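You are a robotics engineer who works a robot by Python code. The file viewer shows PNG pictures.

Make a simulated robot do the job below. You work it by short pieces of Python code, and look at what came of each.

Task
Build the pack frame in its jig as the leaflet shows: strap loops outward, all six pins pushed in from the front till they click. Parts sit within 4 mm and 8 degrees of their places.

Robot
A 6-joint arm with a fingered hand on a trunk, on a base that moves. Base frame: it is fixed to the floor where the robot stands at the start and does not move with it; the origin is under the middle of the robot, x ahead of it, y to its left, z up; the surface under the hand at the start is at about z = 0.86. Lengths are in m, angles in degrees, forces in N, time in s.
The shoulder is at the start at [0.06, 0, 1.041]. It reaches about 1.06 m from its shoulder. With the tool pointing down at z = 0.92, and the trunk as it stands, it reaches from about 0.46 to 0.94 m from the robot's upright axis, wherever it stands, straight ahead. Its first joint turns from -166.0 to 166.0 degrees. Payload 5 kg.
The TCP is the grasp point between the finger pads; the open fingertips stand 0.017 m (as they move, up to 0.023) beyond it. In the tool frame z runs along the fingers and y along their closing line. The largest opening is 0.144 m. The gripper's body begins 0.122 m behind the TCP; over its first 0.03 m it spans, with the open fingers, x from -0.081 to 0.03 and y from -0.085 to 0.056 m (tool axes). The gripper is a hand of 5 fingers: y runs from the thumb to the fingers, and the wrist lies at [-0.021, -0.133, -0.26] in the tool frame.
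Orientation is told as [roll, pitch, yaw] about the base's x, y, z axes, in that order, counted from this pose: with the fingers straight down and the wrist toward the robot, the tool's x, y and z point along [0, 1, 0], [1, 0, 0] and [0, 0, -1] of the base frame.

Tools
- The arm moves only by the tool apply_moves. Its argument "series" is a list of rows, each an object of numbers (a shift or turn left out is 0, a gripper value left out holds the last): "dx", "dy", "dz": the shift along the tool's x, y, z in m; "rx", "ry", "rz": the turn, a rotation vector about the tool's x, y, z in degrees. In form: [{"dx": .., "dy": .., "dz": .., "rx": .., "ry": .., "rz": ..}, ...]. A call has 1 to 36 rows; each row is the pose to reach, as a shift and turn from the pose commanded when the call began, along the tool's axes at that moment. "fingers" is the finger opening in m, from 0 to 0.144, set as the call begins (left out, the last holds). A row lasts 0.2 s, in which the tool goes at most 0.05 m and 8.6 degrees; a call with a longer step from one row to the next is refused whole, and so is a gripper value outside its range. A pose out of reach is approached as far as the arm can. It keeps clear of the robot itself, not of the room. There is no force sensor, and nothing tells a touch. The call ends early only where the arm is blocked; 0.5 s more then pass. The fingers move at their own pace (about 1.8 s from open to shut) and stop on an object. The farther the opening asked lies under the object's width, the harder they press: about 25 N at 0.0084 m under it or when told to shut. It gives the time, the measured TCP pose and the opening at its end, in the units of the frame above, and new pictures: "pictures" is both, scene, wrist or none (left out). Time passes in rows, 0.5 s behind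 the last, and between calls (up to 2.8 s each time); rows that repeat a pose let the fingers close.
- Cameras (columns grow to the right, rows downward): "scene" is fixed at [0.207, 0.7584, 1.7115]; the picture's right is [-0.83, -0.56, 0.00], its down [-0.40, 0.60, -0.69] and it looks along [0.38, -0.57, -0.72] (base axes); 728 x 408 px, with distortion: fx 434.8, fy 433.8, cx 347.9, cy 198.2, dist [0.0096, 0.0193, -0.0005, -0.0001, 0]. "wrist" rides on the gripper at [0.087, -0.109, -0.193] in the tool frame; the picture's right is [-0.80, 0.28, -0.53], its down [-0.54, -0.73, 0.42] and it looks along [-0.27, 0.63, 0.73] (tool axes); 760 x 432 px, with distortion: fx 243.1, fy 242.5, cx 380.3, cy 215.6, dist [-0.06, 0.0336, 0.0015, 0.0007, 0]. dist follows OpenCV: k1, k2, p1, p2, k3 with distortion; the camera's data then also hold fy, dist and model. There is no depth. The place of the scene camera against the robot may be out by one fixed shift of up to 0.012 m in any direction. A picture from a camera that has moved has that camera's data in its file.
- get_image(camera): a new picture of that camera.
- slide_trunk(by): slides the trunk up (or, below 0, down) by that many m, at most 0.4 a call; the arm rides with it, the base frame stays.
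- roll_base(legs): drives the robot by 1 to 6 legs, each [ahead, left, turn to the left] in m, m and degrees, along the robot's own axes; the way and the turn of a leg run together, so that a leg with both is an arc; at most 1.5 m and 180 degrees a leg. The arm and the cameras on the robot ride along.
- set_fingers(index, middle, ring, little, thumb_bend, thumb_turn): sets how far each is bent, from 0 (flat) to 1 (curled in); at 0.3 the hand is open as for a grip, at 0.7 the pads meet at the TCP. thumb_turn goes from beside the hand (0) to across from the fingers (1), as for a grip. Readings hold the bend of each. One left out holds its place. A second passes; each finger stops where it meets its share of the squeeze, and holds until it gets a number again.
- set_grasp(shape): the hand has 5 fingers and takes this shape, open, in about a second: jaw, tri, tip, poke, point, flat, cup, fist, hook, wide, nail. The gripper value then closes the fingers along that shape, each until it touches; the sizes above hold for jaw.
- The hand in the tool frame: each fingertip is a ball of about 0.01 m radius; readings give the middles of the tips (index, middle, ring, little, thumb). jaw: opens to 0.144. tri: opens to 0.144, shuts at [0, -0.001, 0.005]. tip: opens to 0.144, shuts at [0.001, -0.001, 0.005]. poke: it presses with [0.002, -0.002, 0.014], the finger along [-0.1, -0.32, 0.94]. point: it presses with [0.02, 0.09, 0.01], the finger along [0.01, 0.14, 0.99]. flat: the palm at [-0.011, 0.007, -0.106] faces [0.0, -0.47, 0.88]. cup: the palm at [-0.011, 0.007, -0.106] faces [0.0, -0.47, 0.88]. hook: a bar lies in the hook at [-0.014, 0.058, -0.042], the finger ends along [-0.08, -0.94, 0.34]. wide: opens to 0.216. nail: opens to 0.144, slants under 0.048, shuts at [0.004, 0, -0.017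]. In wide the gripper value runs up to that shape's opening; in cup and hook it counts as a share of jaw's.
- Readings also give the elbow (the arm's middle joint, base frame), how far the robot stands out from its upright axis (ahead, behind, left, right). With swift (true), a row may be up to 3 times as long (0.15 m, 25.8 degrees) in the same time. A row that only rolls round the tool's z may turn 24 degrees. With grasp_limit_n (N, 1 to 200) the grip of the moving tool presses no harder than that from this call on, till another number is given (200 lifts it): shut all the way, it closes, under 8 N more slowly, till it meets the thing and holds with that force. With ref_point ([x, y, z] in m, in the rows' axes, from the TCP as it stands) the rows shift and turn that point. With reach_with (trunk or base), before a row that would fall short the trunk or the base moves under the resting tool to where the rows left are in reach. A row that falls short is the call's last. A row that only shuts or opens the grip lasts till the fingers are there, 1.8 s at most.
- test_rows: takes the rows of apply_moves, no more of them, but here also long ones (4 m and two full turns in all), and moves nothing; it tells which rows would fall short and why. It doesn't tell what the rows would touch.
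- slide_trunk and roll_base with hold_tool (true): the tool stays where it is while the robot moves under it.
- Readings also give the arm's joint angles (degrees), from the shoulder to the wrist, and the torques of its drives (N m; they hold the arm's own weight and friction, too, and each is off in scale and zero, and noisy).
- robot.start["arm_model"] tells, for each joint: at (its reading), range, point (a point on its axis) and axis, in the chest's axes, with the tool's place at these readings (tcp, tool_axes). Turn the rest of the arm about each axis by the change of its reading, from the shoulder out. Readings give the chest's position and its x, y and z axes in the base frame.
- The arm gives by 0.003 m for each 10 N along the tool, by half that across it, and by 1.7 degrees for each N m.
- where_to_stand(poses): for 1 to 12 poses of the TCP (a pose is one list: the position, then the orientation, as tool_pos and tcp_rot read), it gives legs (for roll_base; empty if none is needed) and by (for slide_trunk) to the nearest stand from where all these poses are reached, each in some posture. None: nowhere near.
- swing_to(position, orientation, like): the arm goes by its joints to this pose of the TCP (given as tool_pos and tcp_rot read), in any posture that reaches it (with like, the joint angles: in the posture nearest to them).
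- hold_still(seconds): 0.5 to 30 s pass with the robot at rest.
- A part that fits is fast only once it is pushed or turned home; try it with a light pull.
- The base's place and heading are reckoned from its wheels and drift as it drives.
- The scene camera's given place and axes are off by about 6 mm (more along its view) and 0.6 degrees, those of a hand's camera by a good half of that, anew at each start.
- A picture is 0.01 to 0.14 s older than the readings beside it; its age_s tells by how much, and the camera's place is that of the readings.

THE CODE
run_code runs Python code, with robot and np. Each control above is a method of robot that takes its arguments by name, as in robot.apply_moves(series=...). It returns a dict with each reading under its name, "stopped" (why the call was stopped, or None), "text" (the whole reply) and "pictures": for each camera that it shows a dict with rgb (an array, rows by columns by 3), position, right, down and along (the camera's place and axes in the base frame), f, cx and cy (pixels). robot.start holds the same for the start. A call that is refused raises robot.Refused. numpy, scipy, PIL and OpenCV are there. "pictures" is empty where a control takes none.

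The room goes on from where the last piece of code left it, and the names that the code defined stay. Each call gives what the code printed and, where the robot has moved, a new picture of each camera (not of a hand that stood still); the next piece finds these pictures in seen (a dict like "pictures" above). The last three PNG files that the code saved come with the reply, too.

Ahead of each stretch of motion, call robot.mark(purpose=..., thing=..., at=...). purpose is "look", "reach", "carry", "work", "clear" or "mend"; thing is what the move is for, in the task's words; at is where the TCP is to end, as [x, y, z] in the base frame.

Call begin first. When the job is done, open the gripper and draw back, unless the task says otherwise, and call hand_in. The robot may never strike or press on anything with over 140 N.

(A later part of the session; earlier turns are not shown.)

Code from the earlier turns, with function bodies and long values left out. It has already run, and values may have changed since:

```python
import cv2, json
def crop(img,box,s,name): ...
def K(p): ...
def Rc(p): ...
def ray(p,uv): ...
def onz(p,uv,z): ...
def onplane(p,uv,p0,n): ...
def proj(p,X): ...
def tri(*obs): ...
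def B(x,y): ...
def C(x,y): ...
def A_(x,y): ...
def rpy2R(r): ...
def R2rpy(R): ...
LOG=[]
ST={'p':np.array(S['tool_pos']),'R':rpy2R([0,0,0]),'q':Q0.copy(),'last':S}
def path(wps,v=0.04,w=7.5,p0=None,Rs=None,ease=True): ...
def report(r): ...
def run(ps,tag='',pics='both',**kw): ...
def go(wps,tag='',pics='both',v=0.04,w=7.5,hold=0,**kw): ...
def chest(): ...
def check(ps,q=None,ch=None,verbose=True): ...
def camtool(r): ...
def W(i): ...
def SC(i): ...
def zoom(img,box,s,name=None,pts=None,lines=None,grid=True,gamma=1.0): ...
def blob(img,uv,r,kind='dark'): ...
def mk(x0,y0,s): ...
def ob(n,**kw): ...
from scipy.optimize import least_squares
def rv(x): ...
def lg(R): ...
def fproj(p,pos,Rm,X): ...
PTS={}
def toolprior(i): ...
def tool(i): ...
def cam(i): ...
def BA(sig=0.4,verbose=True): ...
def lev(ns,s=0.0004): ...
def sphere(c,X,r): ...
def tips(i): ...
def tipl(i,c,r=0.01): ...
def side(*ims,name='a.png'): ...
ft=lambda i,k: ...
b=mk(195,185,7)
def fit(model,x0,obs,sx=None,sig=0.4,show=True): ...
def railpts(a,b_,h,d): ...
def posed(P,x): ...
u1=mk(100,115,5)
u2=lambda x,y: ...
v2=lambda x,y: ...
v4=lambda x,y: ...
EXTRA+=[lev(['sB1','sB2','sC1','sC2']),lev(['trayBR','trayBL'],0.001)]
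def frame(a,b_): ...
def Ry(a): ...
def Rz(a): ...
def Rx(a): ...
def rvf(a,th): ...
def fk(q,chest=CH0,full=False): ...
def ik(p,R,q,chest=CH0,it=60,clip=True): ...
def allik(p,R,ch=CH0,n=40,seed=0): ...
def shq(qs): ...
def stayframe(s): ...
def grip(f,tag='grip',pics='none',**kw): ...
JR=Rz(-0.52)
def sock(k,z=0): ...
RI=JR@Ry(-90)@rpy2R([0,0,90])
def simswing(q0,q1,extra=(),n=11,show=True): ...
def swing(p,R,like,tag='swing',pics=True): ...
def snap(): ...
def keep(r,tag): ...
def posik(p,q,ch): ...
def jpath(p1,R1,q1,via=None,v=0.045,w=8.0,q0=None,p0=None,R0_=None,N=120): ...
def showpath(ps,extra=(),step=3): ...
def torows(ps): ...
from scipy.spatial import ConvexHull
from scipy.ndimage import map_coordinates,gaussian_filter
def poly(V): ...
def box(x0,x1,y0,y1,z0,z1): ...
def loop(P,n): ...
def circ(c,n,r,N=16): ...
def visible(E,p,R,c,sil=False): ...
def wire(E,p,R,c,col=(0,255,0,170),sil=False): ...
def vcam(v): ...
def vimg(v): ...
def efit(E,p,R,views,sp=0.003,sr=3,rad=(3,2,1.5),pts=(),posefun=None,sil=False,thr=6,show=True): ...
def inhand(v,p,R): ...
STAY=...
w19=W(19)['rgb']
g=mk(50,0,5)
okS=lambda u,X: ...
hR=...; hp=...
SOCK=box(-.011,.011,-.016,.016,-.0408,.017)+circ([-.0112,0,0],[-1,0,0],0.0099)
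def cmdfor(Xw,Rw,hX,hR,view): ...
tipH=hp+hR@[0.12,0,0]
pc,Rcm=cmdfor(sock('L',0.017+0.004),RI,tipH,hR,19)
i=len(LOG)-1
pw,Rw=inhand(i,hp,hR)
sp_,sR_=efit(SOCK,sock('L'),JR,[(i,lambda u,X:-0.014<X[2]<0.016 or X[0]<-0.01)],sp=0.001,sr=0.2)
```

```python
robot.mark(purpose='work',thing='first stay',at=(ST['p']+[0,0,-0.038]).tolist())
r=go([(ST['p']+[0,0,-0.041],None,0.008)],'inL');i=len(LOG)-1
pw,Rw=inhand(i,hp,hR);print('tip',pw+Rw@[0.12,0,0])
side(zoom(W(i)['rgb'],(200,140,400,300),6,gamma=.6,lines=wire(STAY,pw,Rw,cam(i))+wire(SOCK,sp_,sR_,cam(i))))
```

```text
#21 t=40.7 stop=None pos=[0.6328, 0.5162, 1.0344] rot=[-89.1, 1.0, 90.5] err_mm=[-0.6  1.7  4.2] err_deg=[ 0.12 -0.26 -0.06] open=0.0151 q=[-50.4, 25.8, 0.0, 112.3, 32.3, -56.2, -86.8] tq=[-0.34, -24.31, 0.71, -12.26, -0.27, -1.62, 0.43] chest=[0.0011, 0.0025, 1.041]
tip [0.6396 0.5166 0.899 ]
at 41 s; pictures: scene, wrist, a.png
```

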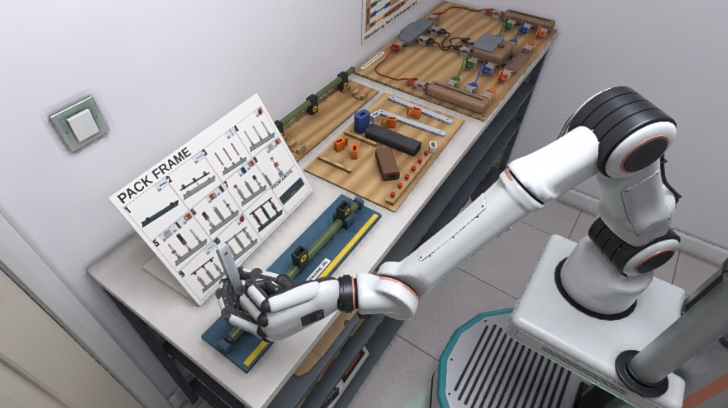

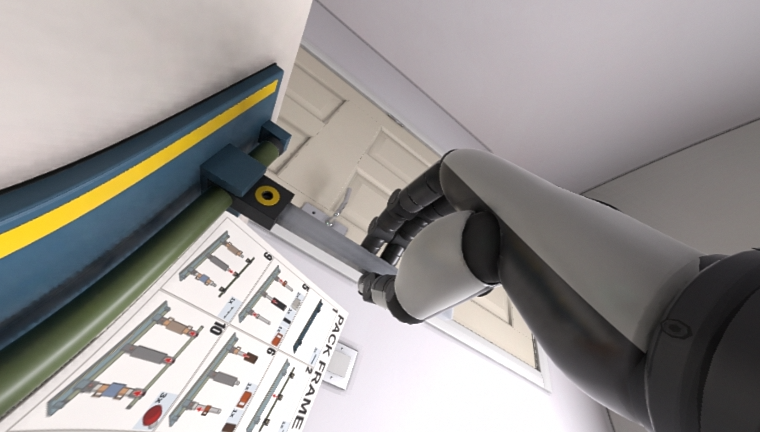

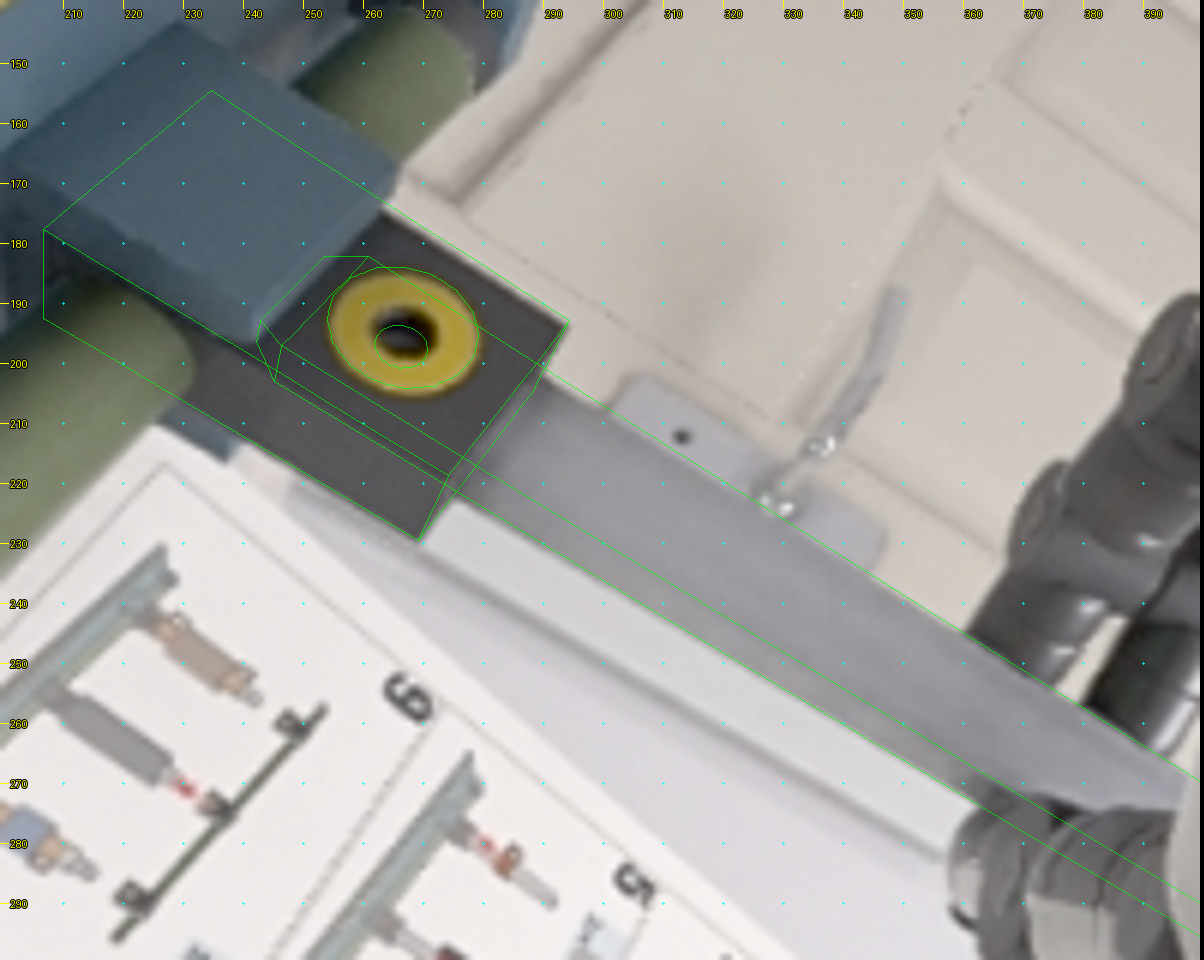

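```python
HS=np.array([[0.012,0.031,0.005,.011],[-0.012,0.031,0.005,.011],[0,-0.032,0.004,.012],[0.012,0.05,-0.03,.014],[-0.012,0.05,-0.03,.014],[0.012,0.045,-0.065,.015],[-0.015,0.045,-0.065,.015],[-0.04,0.04,-0.055,.015],[-0.065,0.035,-0.065,.015],[-0.04,0.0,-0.06,.014],[-0.06,0.0,-0.07,.014],
 [0.005,0.025,-0.11,.026],[-0.055,0.02,-0.115,.026],[0,-0.01,-0.135,.03],[-0.05,-0.01,-0.135,.03],[0,-0.045,-0.16,.032],[-0.048,-0.045,-0.16,.032],[0,-0.048,-0.03,.014],[0.003,-0.058,-0.065,.018],[0.005,-0.06,-0.1,.025],[-0.021,-0.088,-0.2,.045],[-0.021,-0.133,-0.26,.045],[0.095,-0.118,-0.205,.03],[0.05,-0.11,-0.215,.02]])
def bdist(P,lo,hi):
    d=np.maximum(np.array(lo)-P,P-np.array(hi));return np.linalg.norm(np.maximum(d,0),axis=1)+np.minimum(d.max(1),0)
def leafd(P):
    o=np.array([0.762,0.125,0.861]);e=np.array([0.157,0,0.263]);L=np.linalg.norm(e);e/=L;n=np.array([-e[2],0,e[0]])
    Q=np.c_[(P-o)@e,P[:,1]-0.125,(P-o)@n];return bdist(Q,[0,0,-0.2],[L,0.425,0])
OB={'table':lambda P:bdist(P,[0.515,-1.2,0.80],[1.1,0.7,0.868]),'leaf':leafd,'rail':lambda P:bdist(P,[0.613,0.1,0.86],[0.66,0.59,0.933]),'tray':lambda P:bdist(P,[0.56,-0.38,0.86],[0.84,0.05,0.90]),'blue':lambda P:bdist(P,[0.785,-0.2,0.86],[0.83,-0.15,0.93]),'wall':lambda P:1.04-P[:,0]}
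def addstay(k,hx=0.006,hy=0.011,top=1.14):
    c=sock(k);OB['stay'+k]=lambda P,c=c:bdist(P,[c[0]-hx,c[1]-hy,0.9],[c[0]+hx,c[1]+hy,top])
def clear(ps,held=None,skip=(),q=None):
    qs,es=check(ps,q=q,verbose=False);best={}
    for k,((p,R),q) in enumerate(zip(ps,qs)):
        Sx=HS if held is None else np.r_[HS,np.array(held)];P=p+Sx[:,:3]@R.T;r_=Sx[:,3]
        pts=fk(q,chest(),True)[2];arm=np.array([pts[3]+(pts[4]-pts[3])*s for s in(0,.3,.6,1)]+[pts[5]]);P=np.r_[P,arm];r_=np.r_[r_,[.05]*5]
        for n,f in OB.items():
            if n in skip:continue
            d=f(P)-r_;j=d.argmin()
            if n not in best or d[j]<best[n][0]:best[n]=(round(float(d[j]),3),k,int(j))
    print('rows',len(ps),'ikerr',es.max().round(4),'qend',qs[-1].round(),'maxstep',np.abs(np.diff(qs,axis=0)).max().round() if len(qs)>1 else 0,'clear(d,row,sphere)',{n:v for n,v in best.items() if v[0]<0.06})
    return qs
def test(ps): 
    t=robot.test_rows(series=torows(ps[:36]));print(t['text'].split('\n')[0]);return 'would fall short' not in t['text']
addstay('L')
print({n:PTS[n] for n in('sB1','sB2','sC1','sC2','or4','or3','trayBR')})
cB,FB,RpB=stayframe('B');gB=cB-0.045*FB[:,0]+0.0045*FB[:,2];print(gB,R2rpy(RpB))
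robot.mark(purpose='clear',thing='first stay',at=(ST['p']+[-0.06,0,0]).tolist())
r=grip(0.042,'relL')
back=ST['p']+[-0.06,0,0.01]
ps0=path([(back,ST['R'],0.03)],ease=False)
q1=[q for q in allik(gB+[0,0,0.05],RpB,chest()) if q[5]>0][0]
ps,qq=jpath(gB+[0,0,0.05],RpB,q1,via=[[0.53,0.3,1.12],[0.62,-0.25,1.1]],p0=back,R0_=ST['R'],w=8.3)
ps=ps0+ps;clear(ps);test(ps)
```

```text
{'sB1': array([ 0.5926, -0.2918,  0.8774]), 'sB2': array([ 0.798 , -0.2794,  0.8775]), 'sC1': array([ 0.6023, -0.3619,  0.8774]), 'sC2': array([ 0.8078, -0.3695,  0.8775]), 'or4': array([ 0.6985, -0.3281,  0.8999]), 'or3': array([ 0.7382, -0.2397,  0.9   ]), 'trayBR': array([ 0.8576, -0.3965,  0.865 ])}
[ 0.6504 -0.2883  0.8819] [  0.021   0.    -86.538]
#22 t=42.4 stop=None pos=[0.6325, 0.5142, 1.0314] rot=[-88.7, 1.1, 90.4] err_mm=[-0.9 -0.3  1.2] err_deg=[ 0.02  0.14 -0.17] open=0.0427 q=[-50.3, 25.8, 0.0, 112.5, 32.3, -56.0, -86.7] tq=[-0.02, -27.46, 0.67, -15.39, -0.44, -3.15, 0.14] chest=[0.0013, 0.0027, 1.0409]
   tips [0.0118, 0.0305, 0.0058] [-0.0122, 0.0309, 0.0066] [0.0005, -0.0312, 0.0034]
rows 29 ikerr 0.0 qend [ 16.  27.   0.  89. -61.  68.  73.] maxstep 8.0 clear(d,row,sphere) {'table': (0.048, 28, 1), 'tray': (0.016, 28, 1), 'stayL': (0.012, 0, 2)}
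every row is in reach
at 42 s; pictures: scene, wrist
```

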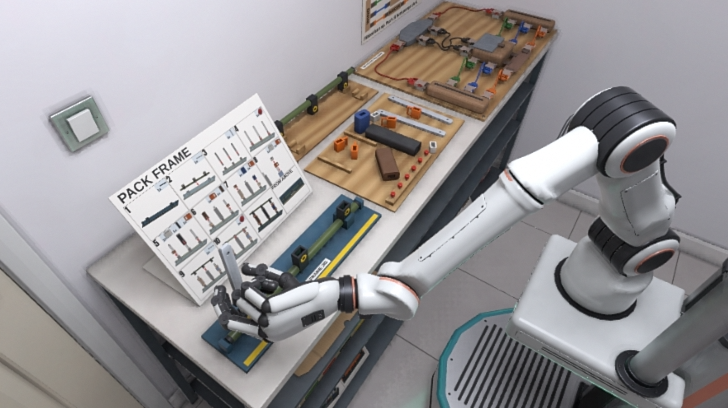

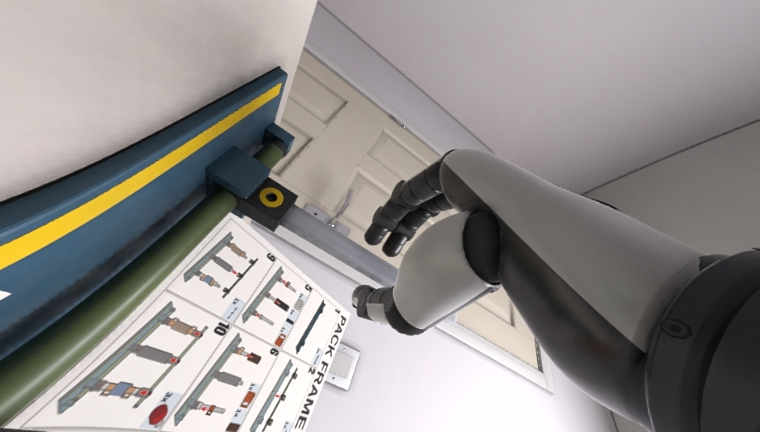

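```python
robot.mark(purpose='reach',thing='second stay',at=gB.tolist())
r=run(ps,'overB');i=len(LOG)-1
def stayworld(c,F_): return c-0.005*F_[:,2],np.c_[F_[:,0],-F_[:,1],-F_[:,2]]
pB,RB=stayworld(cB,FB);cC,FC,RpC=stayframe('C');pC,RC=stayworld(cC,FC)
okv=lambda u,X:u[0]<345 and u[1]<290
pB2,RB2=efit(STAY,pB,RB,[(i,okv)],sp=0.0012,sr=0.3,sil=True)
zoom(W(i)['rgb'],(160,100,460,340),5,'a.png',lines=wire(STAY,pB,RB,cam(i))+wire(STAY,pC,RC,cam(i)))
```

```text
#23 t=49.4 stop=None pos=[0.6482, -0.2899, 0.9351] rot=[-0.3, 0.1, -86.6] err_mm=[-2.2 -1.6  3.2] err_deg=[ 0.08  0.33 -0.06] open=0.043 q=[15.8, 26.9, 0.0, 88.7, -60.7, 68.8, 72.5] tq=[-0.47, -27.51, 1.0, -15.8, -2.08, -0.57, -0.09] chest=[0.0007, -0.0008, 1.0406]
efit [(23, 106, 0.11)] d [-0.7 -0.7  0.4] [ 0.01  0.03 -0.12] sd [0.34 0.38 0.9 ] [0.3  0.27 0.14] []
at 49 s; pictures: scene, wrist, a.png
```

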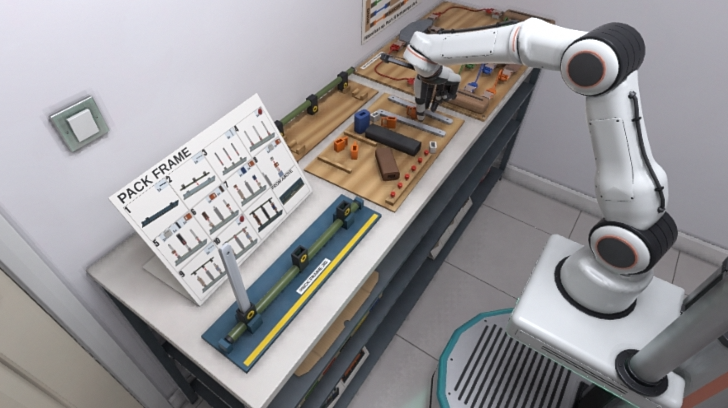

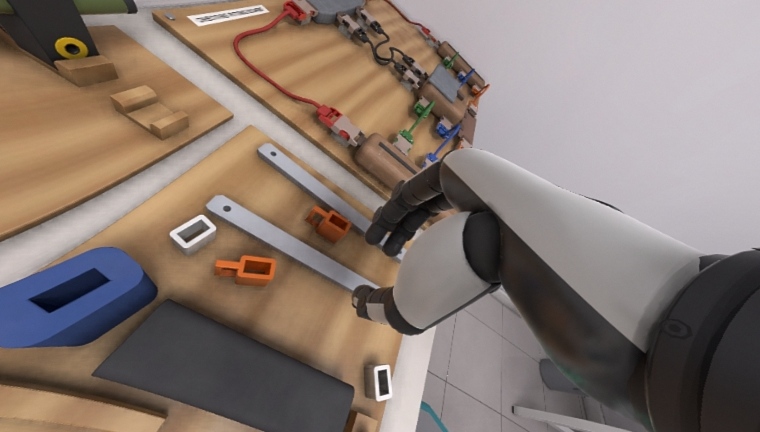

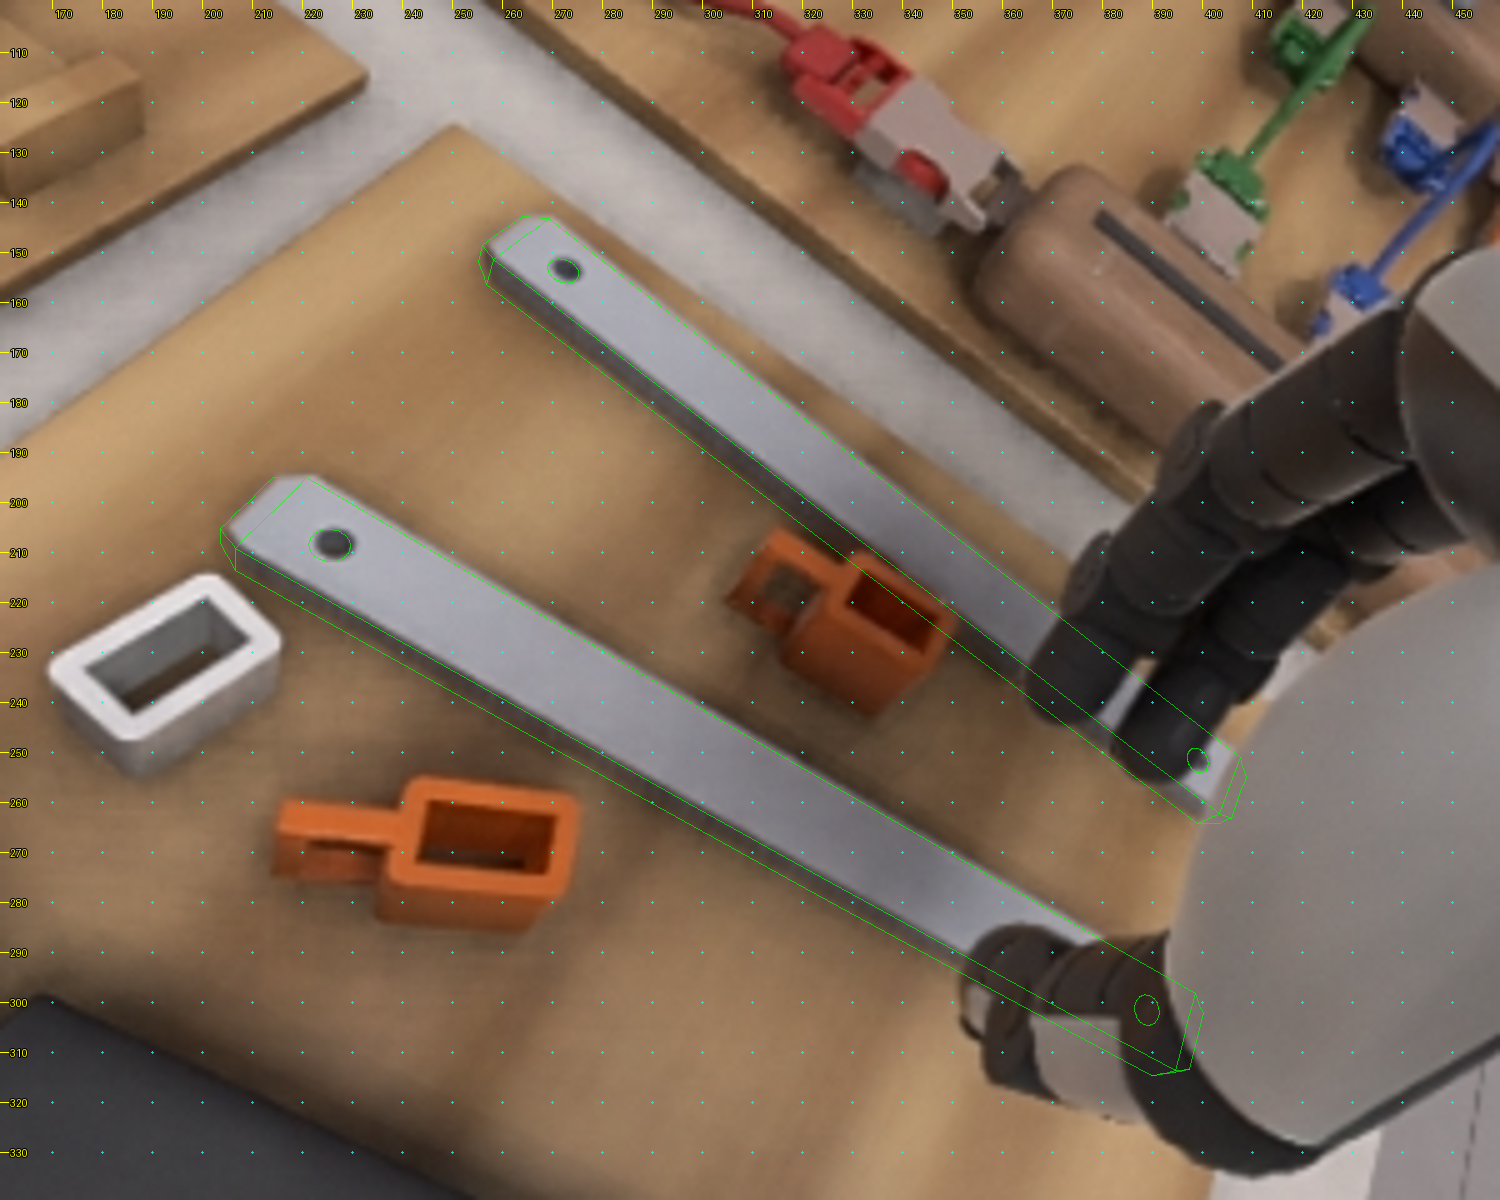

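```python
p2=robot.get_image(camera='wrist')['pictures']['wrist']
print(W(23)['position'],p2['position'],seen['wrist']['position'],W(23)['age_s'],p2['age_s'])
g1=cv2.cvtColor(W(23)['rgb'],cv2.COLOR_RGB2GRAY);g2=cv2.cvtColor(p2['rgb'],cv2.COLOR_RGB2GRAY)
pp=np.float32([[226,208],[273,153],[70,48],[200,215],[250,125],[382,380]]).reshape(-1,1,2)
print((cv2.calcOpticalFlowPyrLK(g1,g2,pp,None,winSize=(21,21))[0]-pp).reshape(-1,2))
for k,l in enumerate(LOG):
    if 'wrist' in (l['r'].get('pictures') or {}):
        t,R=toolprior(k);r=l['r'];print(k,l['tag'],((np.array(r['tool_pos'])-l['cmd'][0])*1e3).round(1),((2*t-np.array(r['tool_pos'])-l['cmd'][0])*1e3).round(1),((fk(r['joint angles'])[0]-l['cmd'][0])*1e3).round(1))
```

```text
[ 0.7312 -0.1756  1.1271] [ 0.7312 -0.1756  1.1271] [ 0.7312 -0.1756  1.1271] 0.041 0.041
[[ 0.0012  0.0014]
 [ 0.0061  0.0071]
 [-0.0067 -0.0028]
 [-0.0039  0.0009]
 [ 0.0129 -0.0293]
 [ 0.0016  0.005 ]]
0 start [ 1.3  0.1 -0.6] [-0.1 -0.3 -0.8] [ 0.1 -0.5  1.2]
1 way1 [-0.3 -0.7  1.5] [0.  0.5 1.1] [-0.7 -1.2  2.9]
2 way2 [-1.6  0.6 -0.3] [-0.4 -0.2 -0.5] [-2.6 -0.8  1.9]
4 overrail [0.9 0.4 0. ] [ 0.5  0.7 -0.6] [-0.9  0.7  1.9]
6 grip [-0.2 -0.3 -0.1] [1.  0.7 0.1] [-1.1 -0.3  2.6]
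7 lift [-0.1 -1.3  0. ] [1.3 1.1 0.9] [-1.  -0.8  2.4]
8 carry1 [-1.5 -1.9  1.1] [-0.2 -0.8  1.6] [-1.6 -2.4  2.5]
9 overjig [-2.4 -2.8  0.5] [-1.  -1.6  0.9] [-2.7 -4.3  1.9]
10 railin [-1.8 -2.2  8.6] [-0.9 -0.1  7.6] [-0.9 -2.4  9. ]
11 railin2 [-1.8 -0.8  8.5] [-2.3  0.   9.3] [-0.6 -1.4  8.9]
12 railin3 [-1.9  1.9  2.9] [-0.9  1.8  3.3] [-1.3 -1.   4. ]
14 railfree [-1.4 -0.4  1.3] [-1.2  0.3  2.6] [-2.5 -1.7  4.4]
15 overA [ 0.7 -0.6 -0.1] [ 0.8 -2.2 -0.4] [ 0.3 -0.8  1.5]
17 grip [-0.6  0.1  0.7] [ 0.1 -1.1  1.8] [-1.5 -0.8  2.5]
18 liftA [-0.8 -0.8 -0.3] [-0.6 -1.2  0.8] [-2.1 -2.   2.1]
19 toL [-2.1 -0.8  1.5] [-2.5  0.2  0.3] [-2.3 -2.3  3.5]
20 mouthL [-1.5 -1.2  1. ] [-2.6  1.1 -0.3] [-1.1 -2.3  3.6]
21 inL [-0.6  1.7  4.2] [-0.2  1.7  3.5] [-0.5  0.1  6. ]
23 overB [-2.2 -1.6  3.2] [ 0.2 -2.9  2.9] [-1.6 -1.9  4.7]
at 49 s; pictures: none, as the robot has not moved
```

```python
gc=gB+[0,0.001,-0.002]
go([(gc+[0,0,0.012],RpB,0.025),(gc,RpB,0.01)],'downB',pics='none',fingers=0.038)
r=grip(0.0,pics='wrist')
robot.mark(purpose='carry',thing='second stay',at=(sock('M')+[-0.01,0,0.15]).tolist())
r=go([(gc+[0,0,0.02],RpB,0.01),(gc+[0,0,0.075],RpB,0.03)],'liftB');print(r['fingertips'])
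side(zoom(W(len(LOG)-2)['rgb'],(170,130,440,330),2.8,gamma=.9),zoom(W(len(LOG)-1)['rgb'],(170,130,440,330),2.8,gamma=.9))
```

```text
#24 t=50.3 stop=None pos=[0.6514, -0.2892, 0.8848] rot=[-0.2, 0.1, -86.6] err_mm=[ 1.  -1.9  4.9] err_deg=[ 0.09  0.23 -0.06] open=0.0396 q=[15.6, 30.3, 0.0, 91.2, -61.7, 63.6, 79.1] tq=[-0.43, -22.8, 0.64, -11.68, -1.07, -0.4, -0.21] chest=[0.0002, -0.0006, 1.0408]
#25 t=51.0 stop=None pos=[0.6513, -0.2857, 0.8869] rot=[0.2, 0.6, -86.5] err_mm=[0.9 1.6 7. ] err_deg=[ 0.61 -0.14  0.04] open=0.0219 q=[15.7, 30.1, 0.0, 91.1, -60.9, 63.3, 78.8] tq=[1.89, -21.93, 0.27, -10.95, -1.76, -0.29, -0.21] chest=[0.0009, -0.0003, 1.0414]
   tips [0.0121, 0.0212, 0.0062] [-0.013, 0.0216, 0.0058] [-0.0009, -0.0268, 0.0049]
#26 t=52.7 stop=None pos=[0.6489, -0.2874, 0.9567] rot=[-0.1, 0.2, -86.6] err_mm=[-1.5 -0.1  1.8] err_deg=[ 0.19  0.13 -0.06] open=0.0043 q=[15.5, 25.6, 0.0, 87.5, -60.4, 71.2, 70.0] tq=[0.35, -27.82, 0.39, -16.43, -2.06, -0.78, -0.12] chest=[0.0023, 0.0001, 1.0415]
[[0.011, 0.0051, 0.0043], [-0.0131, 0.0059, 0.003], [-0.0351, -0.0094, -0.0909], [-0.0518, -0.0089, -0.0986], [0.0003, -0.0068, 0.0014]]
at 53 s; pictures: scene, wrist, a.png
```

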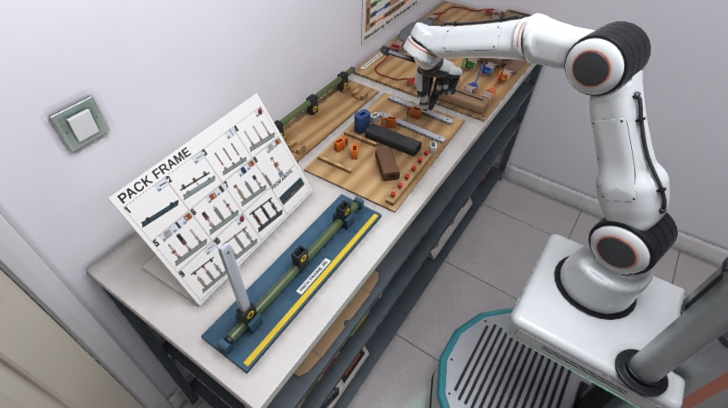

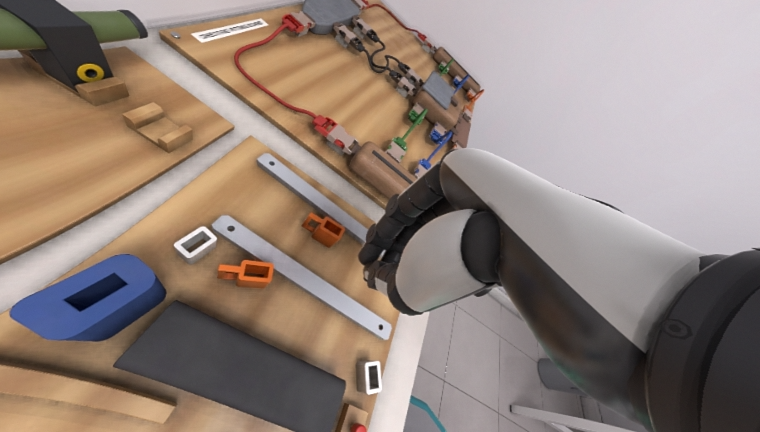

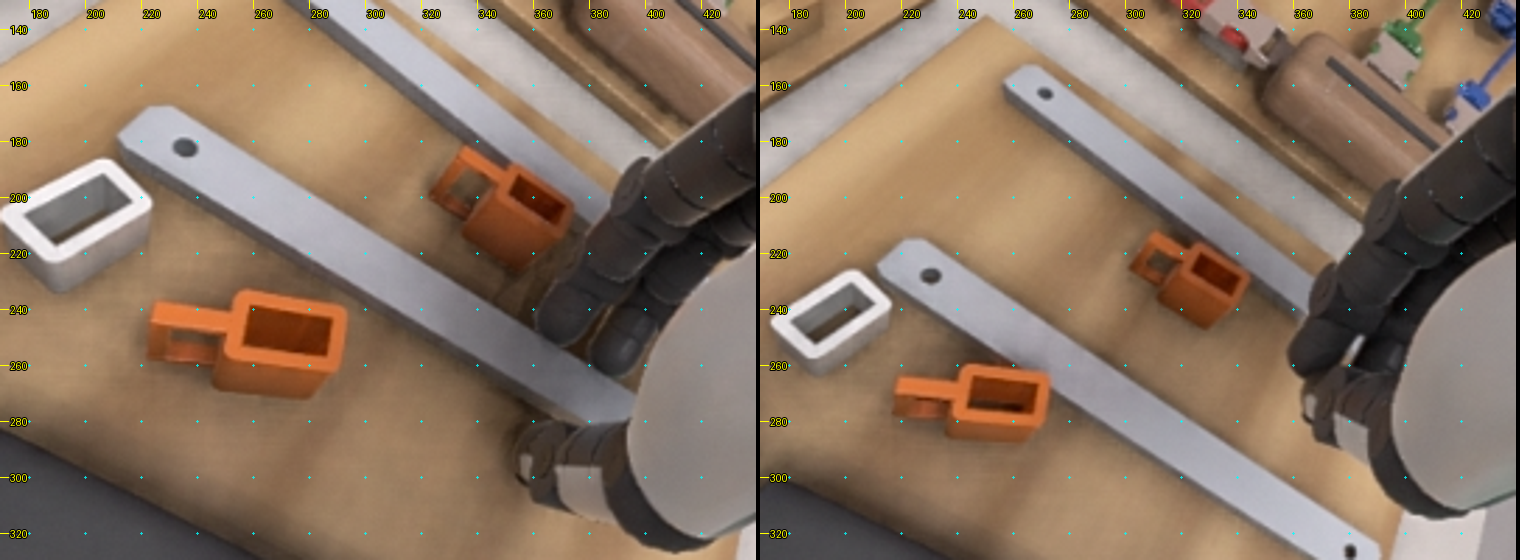

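```python
robot.mark(purpose='mend',thing='second stay',at=[0.6504,-0.2885,0.885])
RpB2=Rx(3)@RpB;gc=np.array([0.651,-0.2885,0.8828])
ps=path([(gc+[0,0,0.035],RpB2,0.01),(gc+[0,0,0.008],RpB2,0.012),(gc,RpB2,0.005)],ease=False)
r=run(ps,'downB2',pics='wrist',fingers=0.034);print(r['fingertips'])
i=len(LOG)-1
zoom(W(i)['rgb'],(300,200,440,320),8,'a.png',gamma=.7,lines=wire(STAY,pB,RB,cam(i))+tipl(i,cam(i)))
```

```text
#27 t=54.8 stop=None pos=[0.6507, -0.2885, 0.8922] rot=[0.5, 3.4, -86.5] err_mm=[-0.3  0.   9.4] err_deg=[ 0.42 -0.27  0.02] open=0.035 q=[17.2, 30.0, 0.0, 89.5, -56.5, 63.4, 74.2] tq=[0.43, -18.29, 0.6, -9.09, -0.86, -0.18, -0.23] chest=[0.0, 0.0007, 1.0406]
[[0.0131, 0.027, 0.0047], [-0.0115, 0.0271, 0.0052], [-0.0357, -0.0095, -0.0787], [-0.051, -0.0116, -0.0878], [-0.0008, -0.028, 0.0039]]
at 55 s; pictures: scene, wrist, a.png
```

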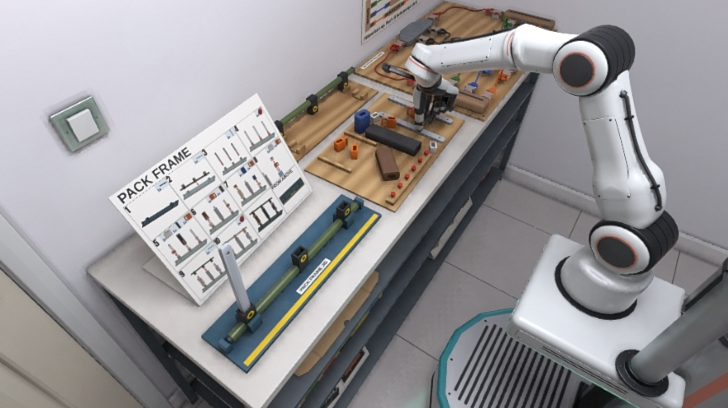

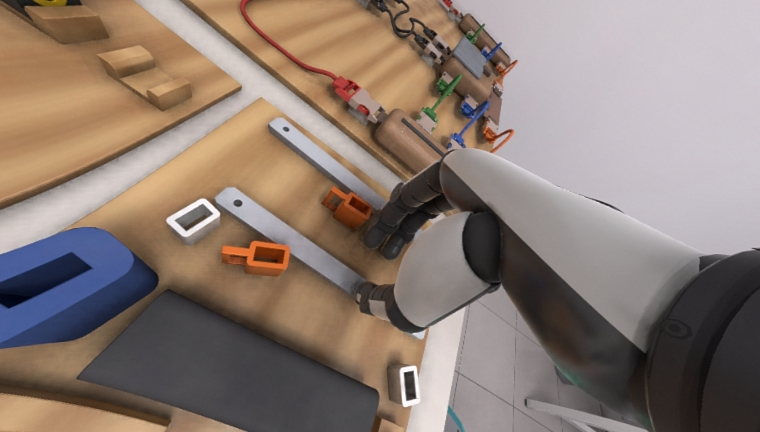

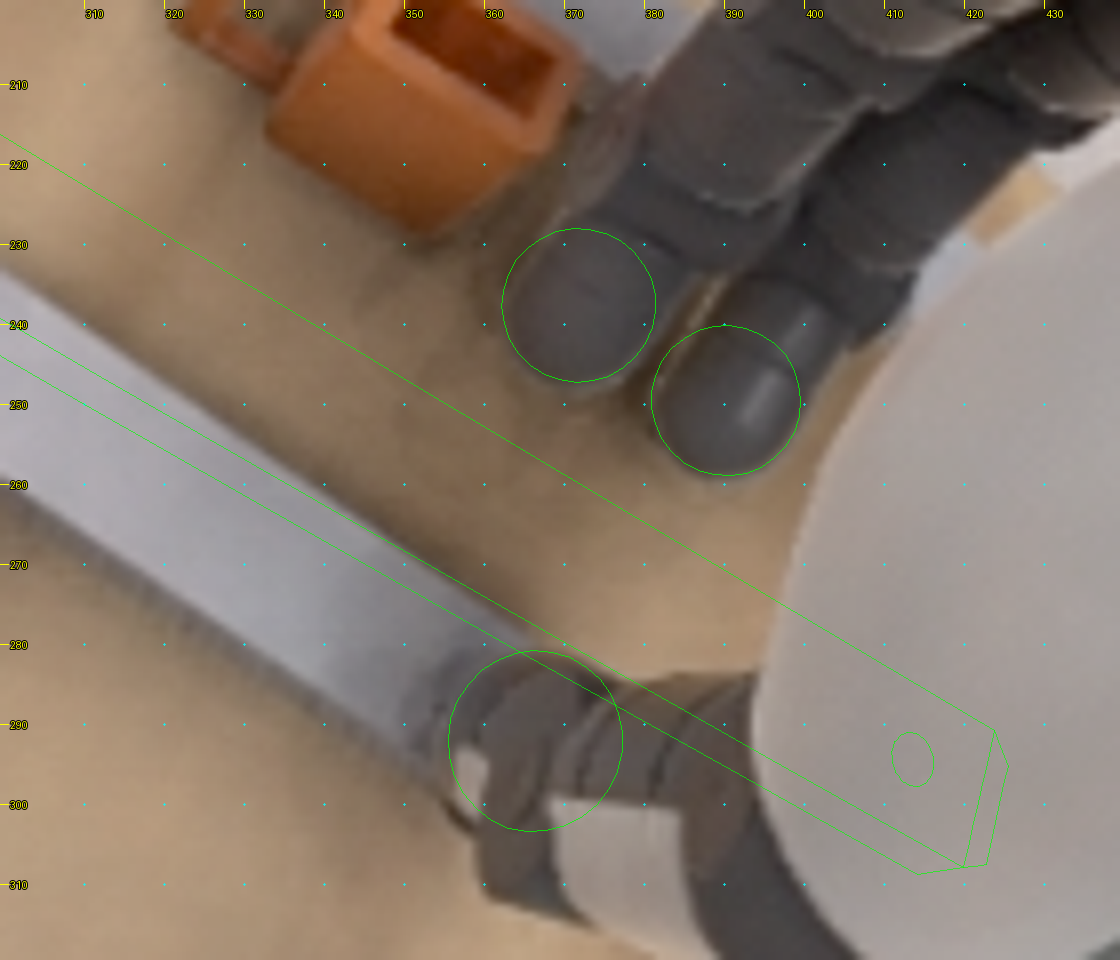

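```python
r=go([(gc+[0,0.004,0.024],RpB2,0.012)],'offB',pics='both');i=len(LOG)-1
h2=onz(cam(i),blob(W(i)['rgb'],proj(cam(i),onz(cam(27),blob(W(27)['rgb'],(238,203),7),0.8775)),7),0.8775)
h1=onz(cam(26),blob(W(26)['rgb'],(381,327),4),0.8775);print(h1,h2,np.linalg.norm(h1-h2))
FB=frame(h1,h2);cB=(h1+h2)/2;pB,RB=stayworld(cB,FB)
pB,RB=efit(STAY,pB,RB,[(i,okv),(26,lambda u,X:u[0]<350 or u[1]>310)],sp=0.0015,sr=[0.2,0.2,1],sil=True);print(pB,R2rpy(RB))
zoom(W(i)['rgb'],(160,140,460,420),4.5,'a.png',lines=wire(STAY,pB,RB,cam(i))+tipl(i,cam(i)))
```

```text
#28 t=55.9 stop=None pos=[0.6501, -0.2854, 0.9078] rot=[0.3, 2.8, -86.6] err_mm=[-0.9 -0.9  1. ] err_deg=[-0.19 -0.11 -0.07] open=0.0351 q=[16.6, 28.4, 0.0, 89.6, -57.4, 65.5, 73.3] tq=[-0.53, -27.78, 0.5, -15.64, -1.91, -0.57, -0.12] chest=[0.0007, -0.0006, 1.0407]
[ 0.5813 -0.2646  0.8775] [ 0.7871 -0.2707  0.8775] 0.20592124054048733
efit [(28, 97, 0.11), (26, 107, 0.06)] d [-0.1 -0.4 -1.1] [ 0.01  0.02 -0.07] sd [0.19 0.18 0.44] [0.2  0.19 0.09] []
[ 0.6841 -0.2681  0.8714] [ -0.0169   0.0135 -91.7656]
at 56 s; pictures: scene, wrist, a.png
```

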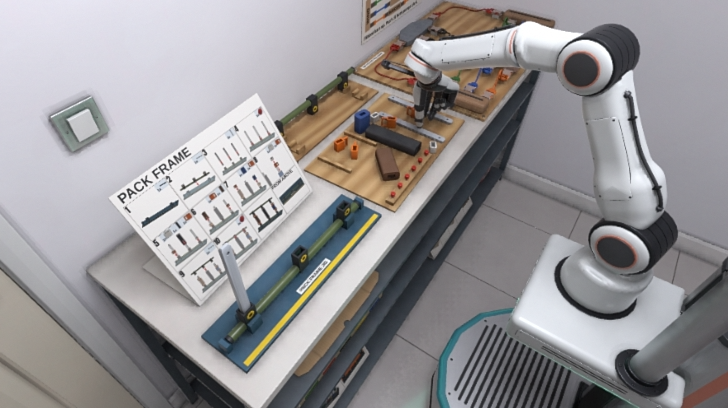

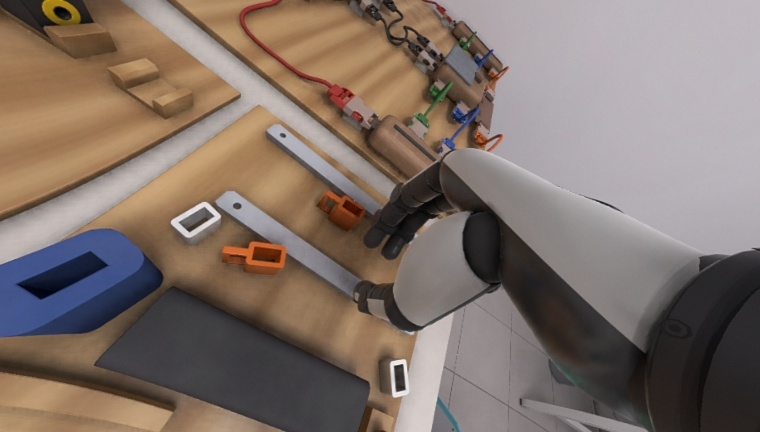

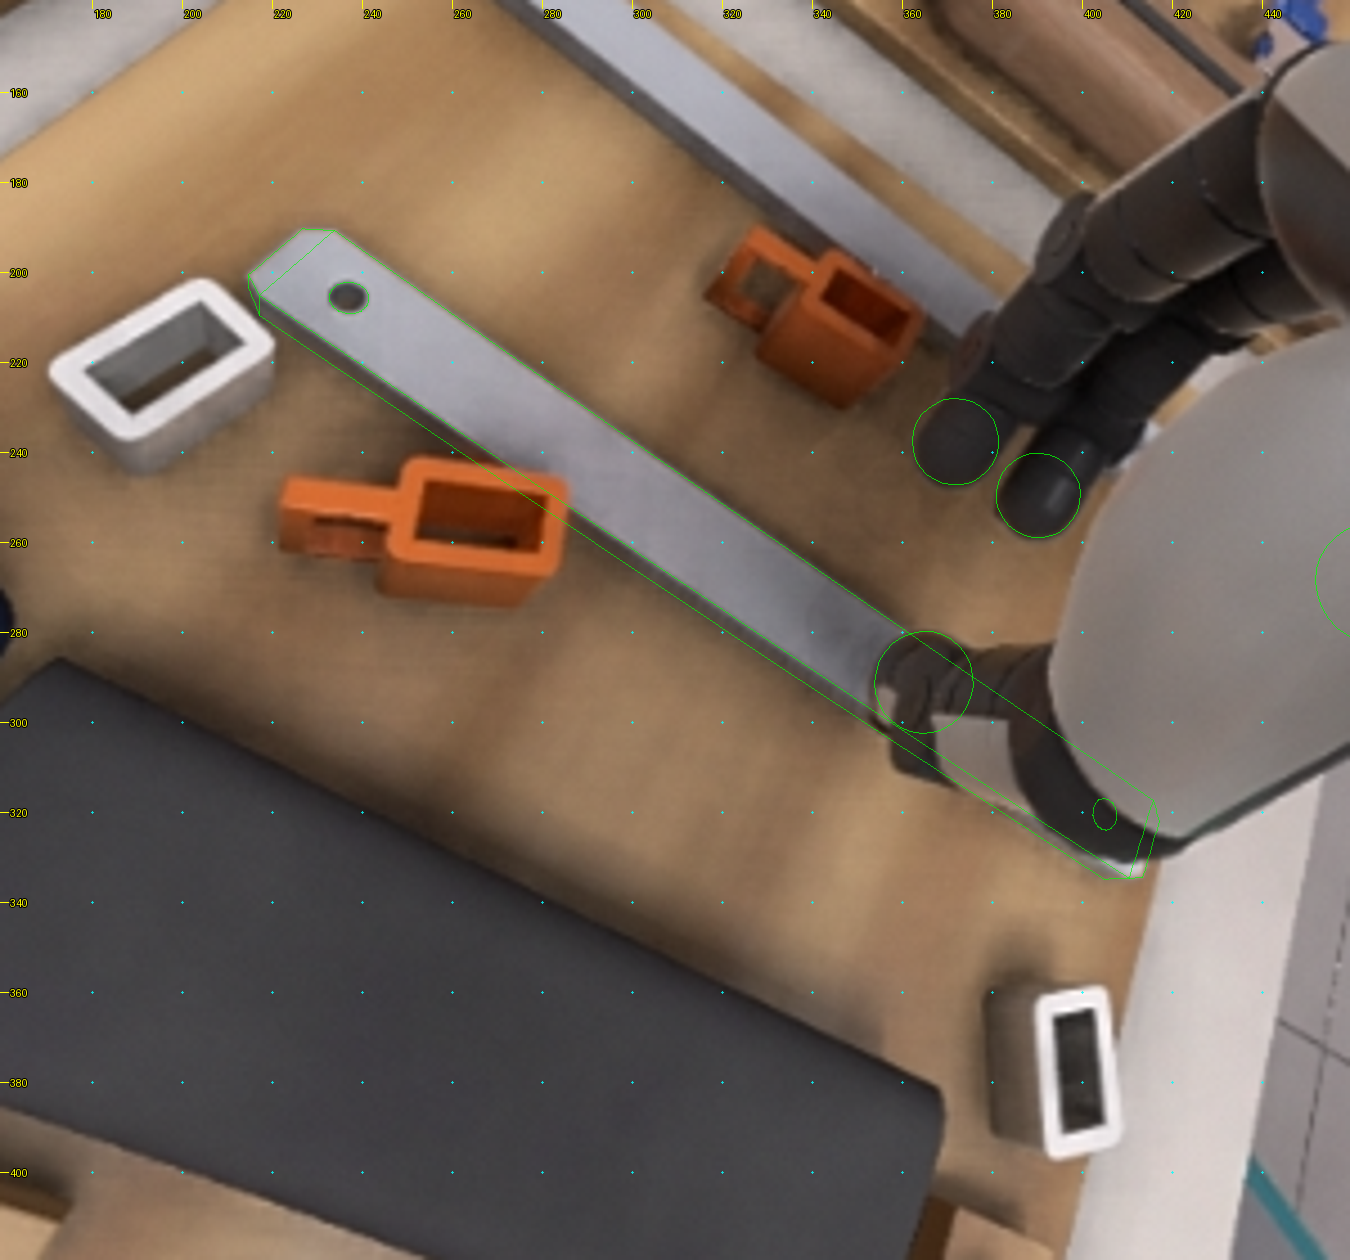

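```python
RpB2=Rx(3)@RB;gB=pB+RB@[-0.022,0,0];gc=np.array([gB[0]+0.0005,gB[1]+0.0005,0.8832])
ps=path([(gc+[0,0,0.021],RpB2,0.015),(gc+[0,0,0.006],RpB2,0.008),(gc,RpB2,0.004)],ease=False)
r=run(ps,'downB3',pics='wrist');print(r['fingertips'])
i=len(LOG)-1
zoom(W(i)['rgb'],(300,200,440,320),8,'a.png',gamma=.7,lines=wire(STAY,pB,RB,cam(i))+tipl(i,cam(i)))
```

```text
#29 t=57.2 stop=None pos=[0.6613, -0.2666, 0.8866] rot=[0.0, 3.1, -91.5] err_mm=[-1.4  0.3  3.4] err_deg=[ 0.08 -0.11  0.26] open=0.0352 q=[14.2, 32.5, 0.0, 86.4, -58.4, 69.8, 78.2] tq=[-0.48, -27.18, 0.89, -12.93, -1.46, -0.42, -0.18] chest=[0.0006, -0.0005, 1.0409]
[[0.0124, 0.0261, 0.0051], [-0.0115, 0.0271, 0.0052], [-0.0357, -0.0095, -0.0787], [-0.051, -0.0116, -0.0878], [0.0009, -0.0277, 0.0042]]
at 57 s; pictures: scene, wrist, a.png
```

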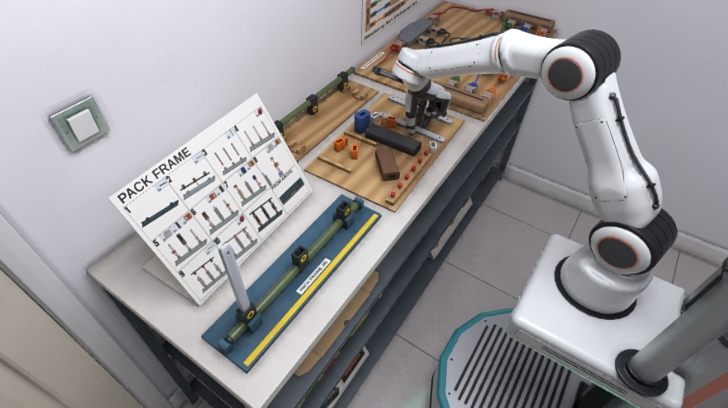

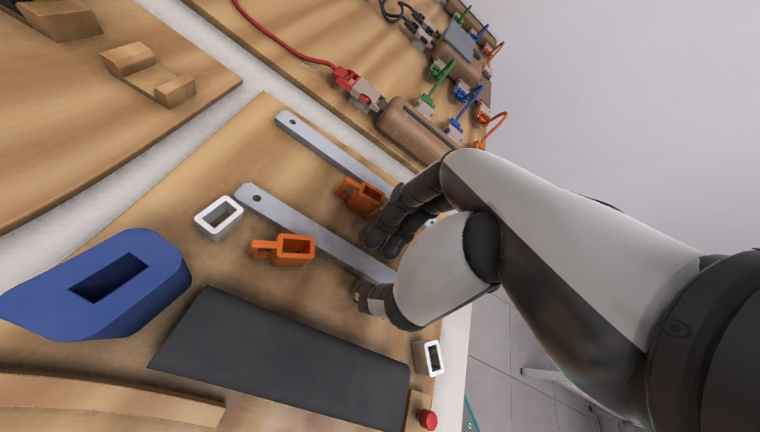

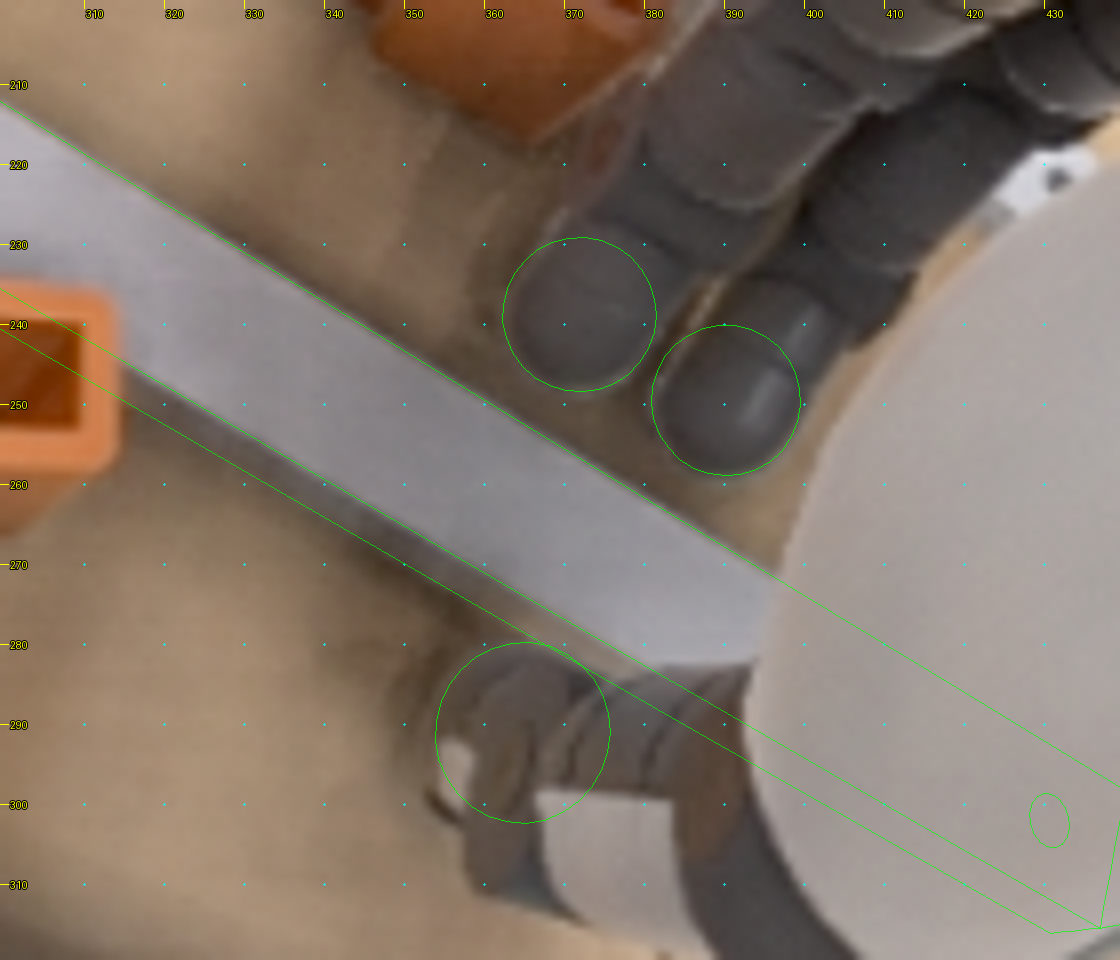

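```python
r=run([(ST['p']+[0,0,0.0005],ST['R'])]*7,'gripB',pics='wrist',fingers=0.0);print(r['fingertips'])
i=len(LOG)-1
zoom(W(i)['rgb'],(220,170,440,320),6,'a.png',gamma=.7,lines=wire(STAY,pB,RB,cam(i))+tipl(i,cam(i)))
```

```text
#30 t=59.9 stop=None pos=[0.6624, -0.267, 0.8888] rot=[0.1, 3.1, -91.6] err_mm=[-0.3 -0.1  5.1] err_deg=[ 0.08 -0.21  0.16] open=0.0121 q=[14.2, 32.4, 0.0, 86.1, -58.4, 70.1, 78.0] tq=[-0.41, -22.94, 0.65, -11.42, -0.91, -0.01, -0.26] chest=[0.0005, -0.0004, 1.0408]
[[0.0104, 0.0084, 0.0032], [-0.0135, 0.012, 0.0033], [-0.0361, -0.0072, -0.0901], [-0.0519, -0.0096, -0.0967], [-0.0003, -0.0103, 0.0019]]
at 60 s; pictures: scene, wrist, a.png
```

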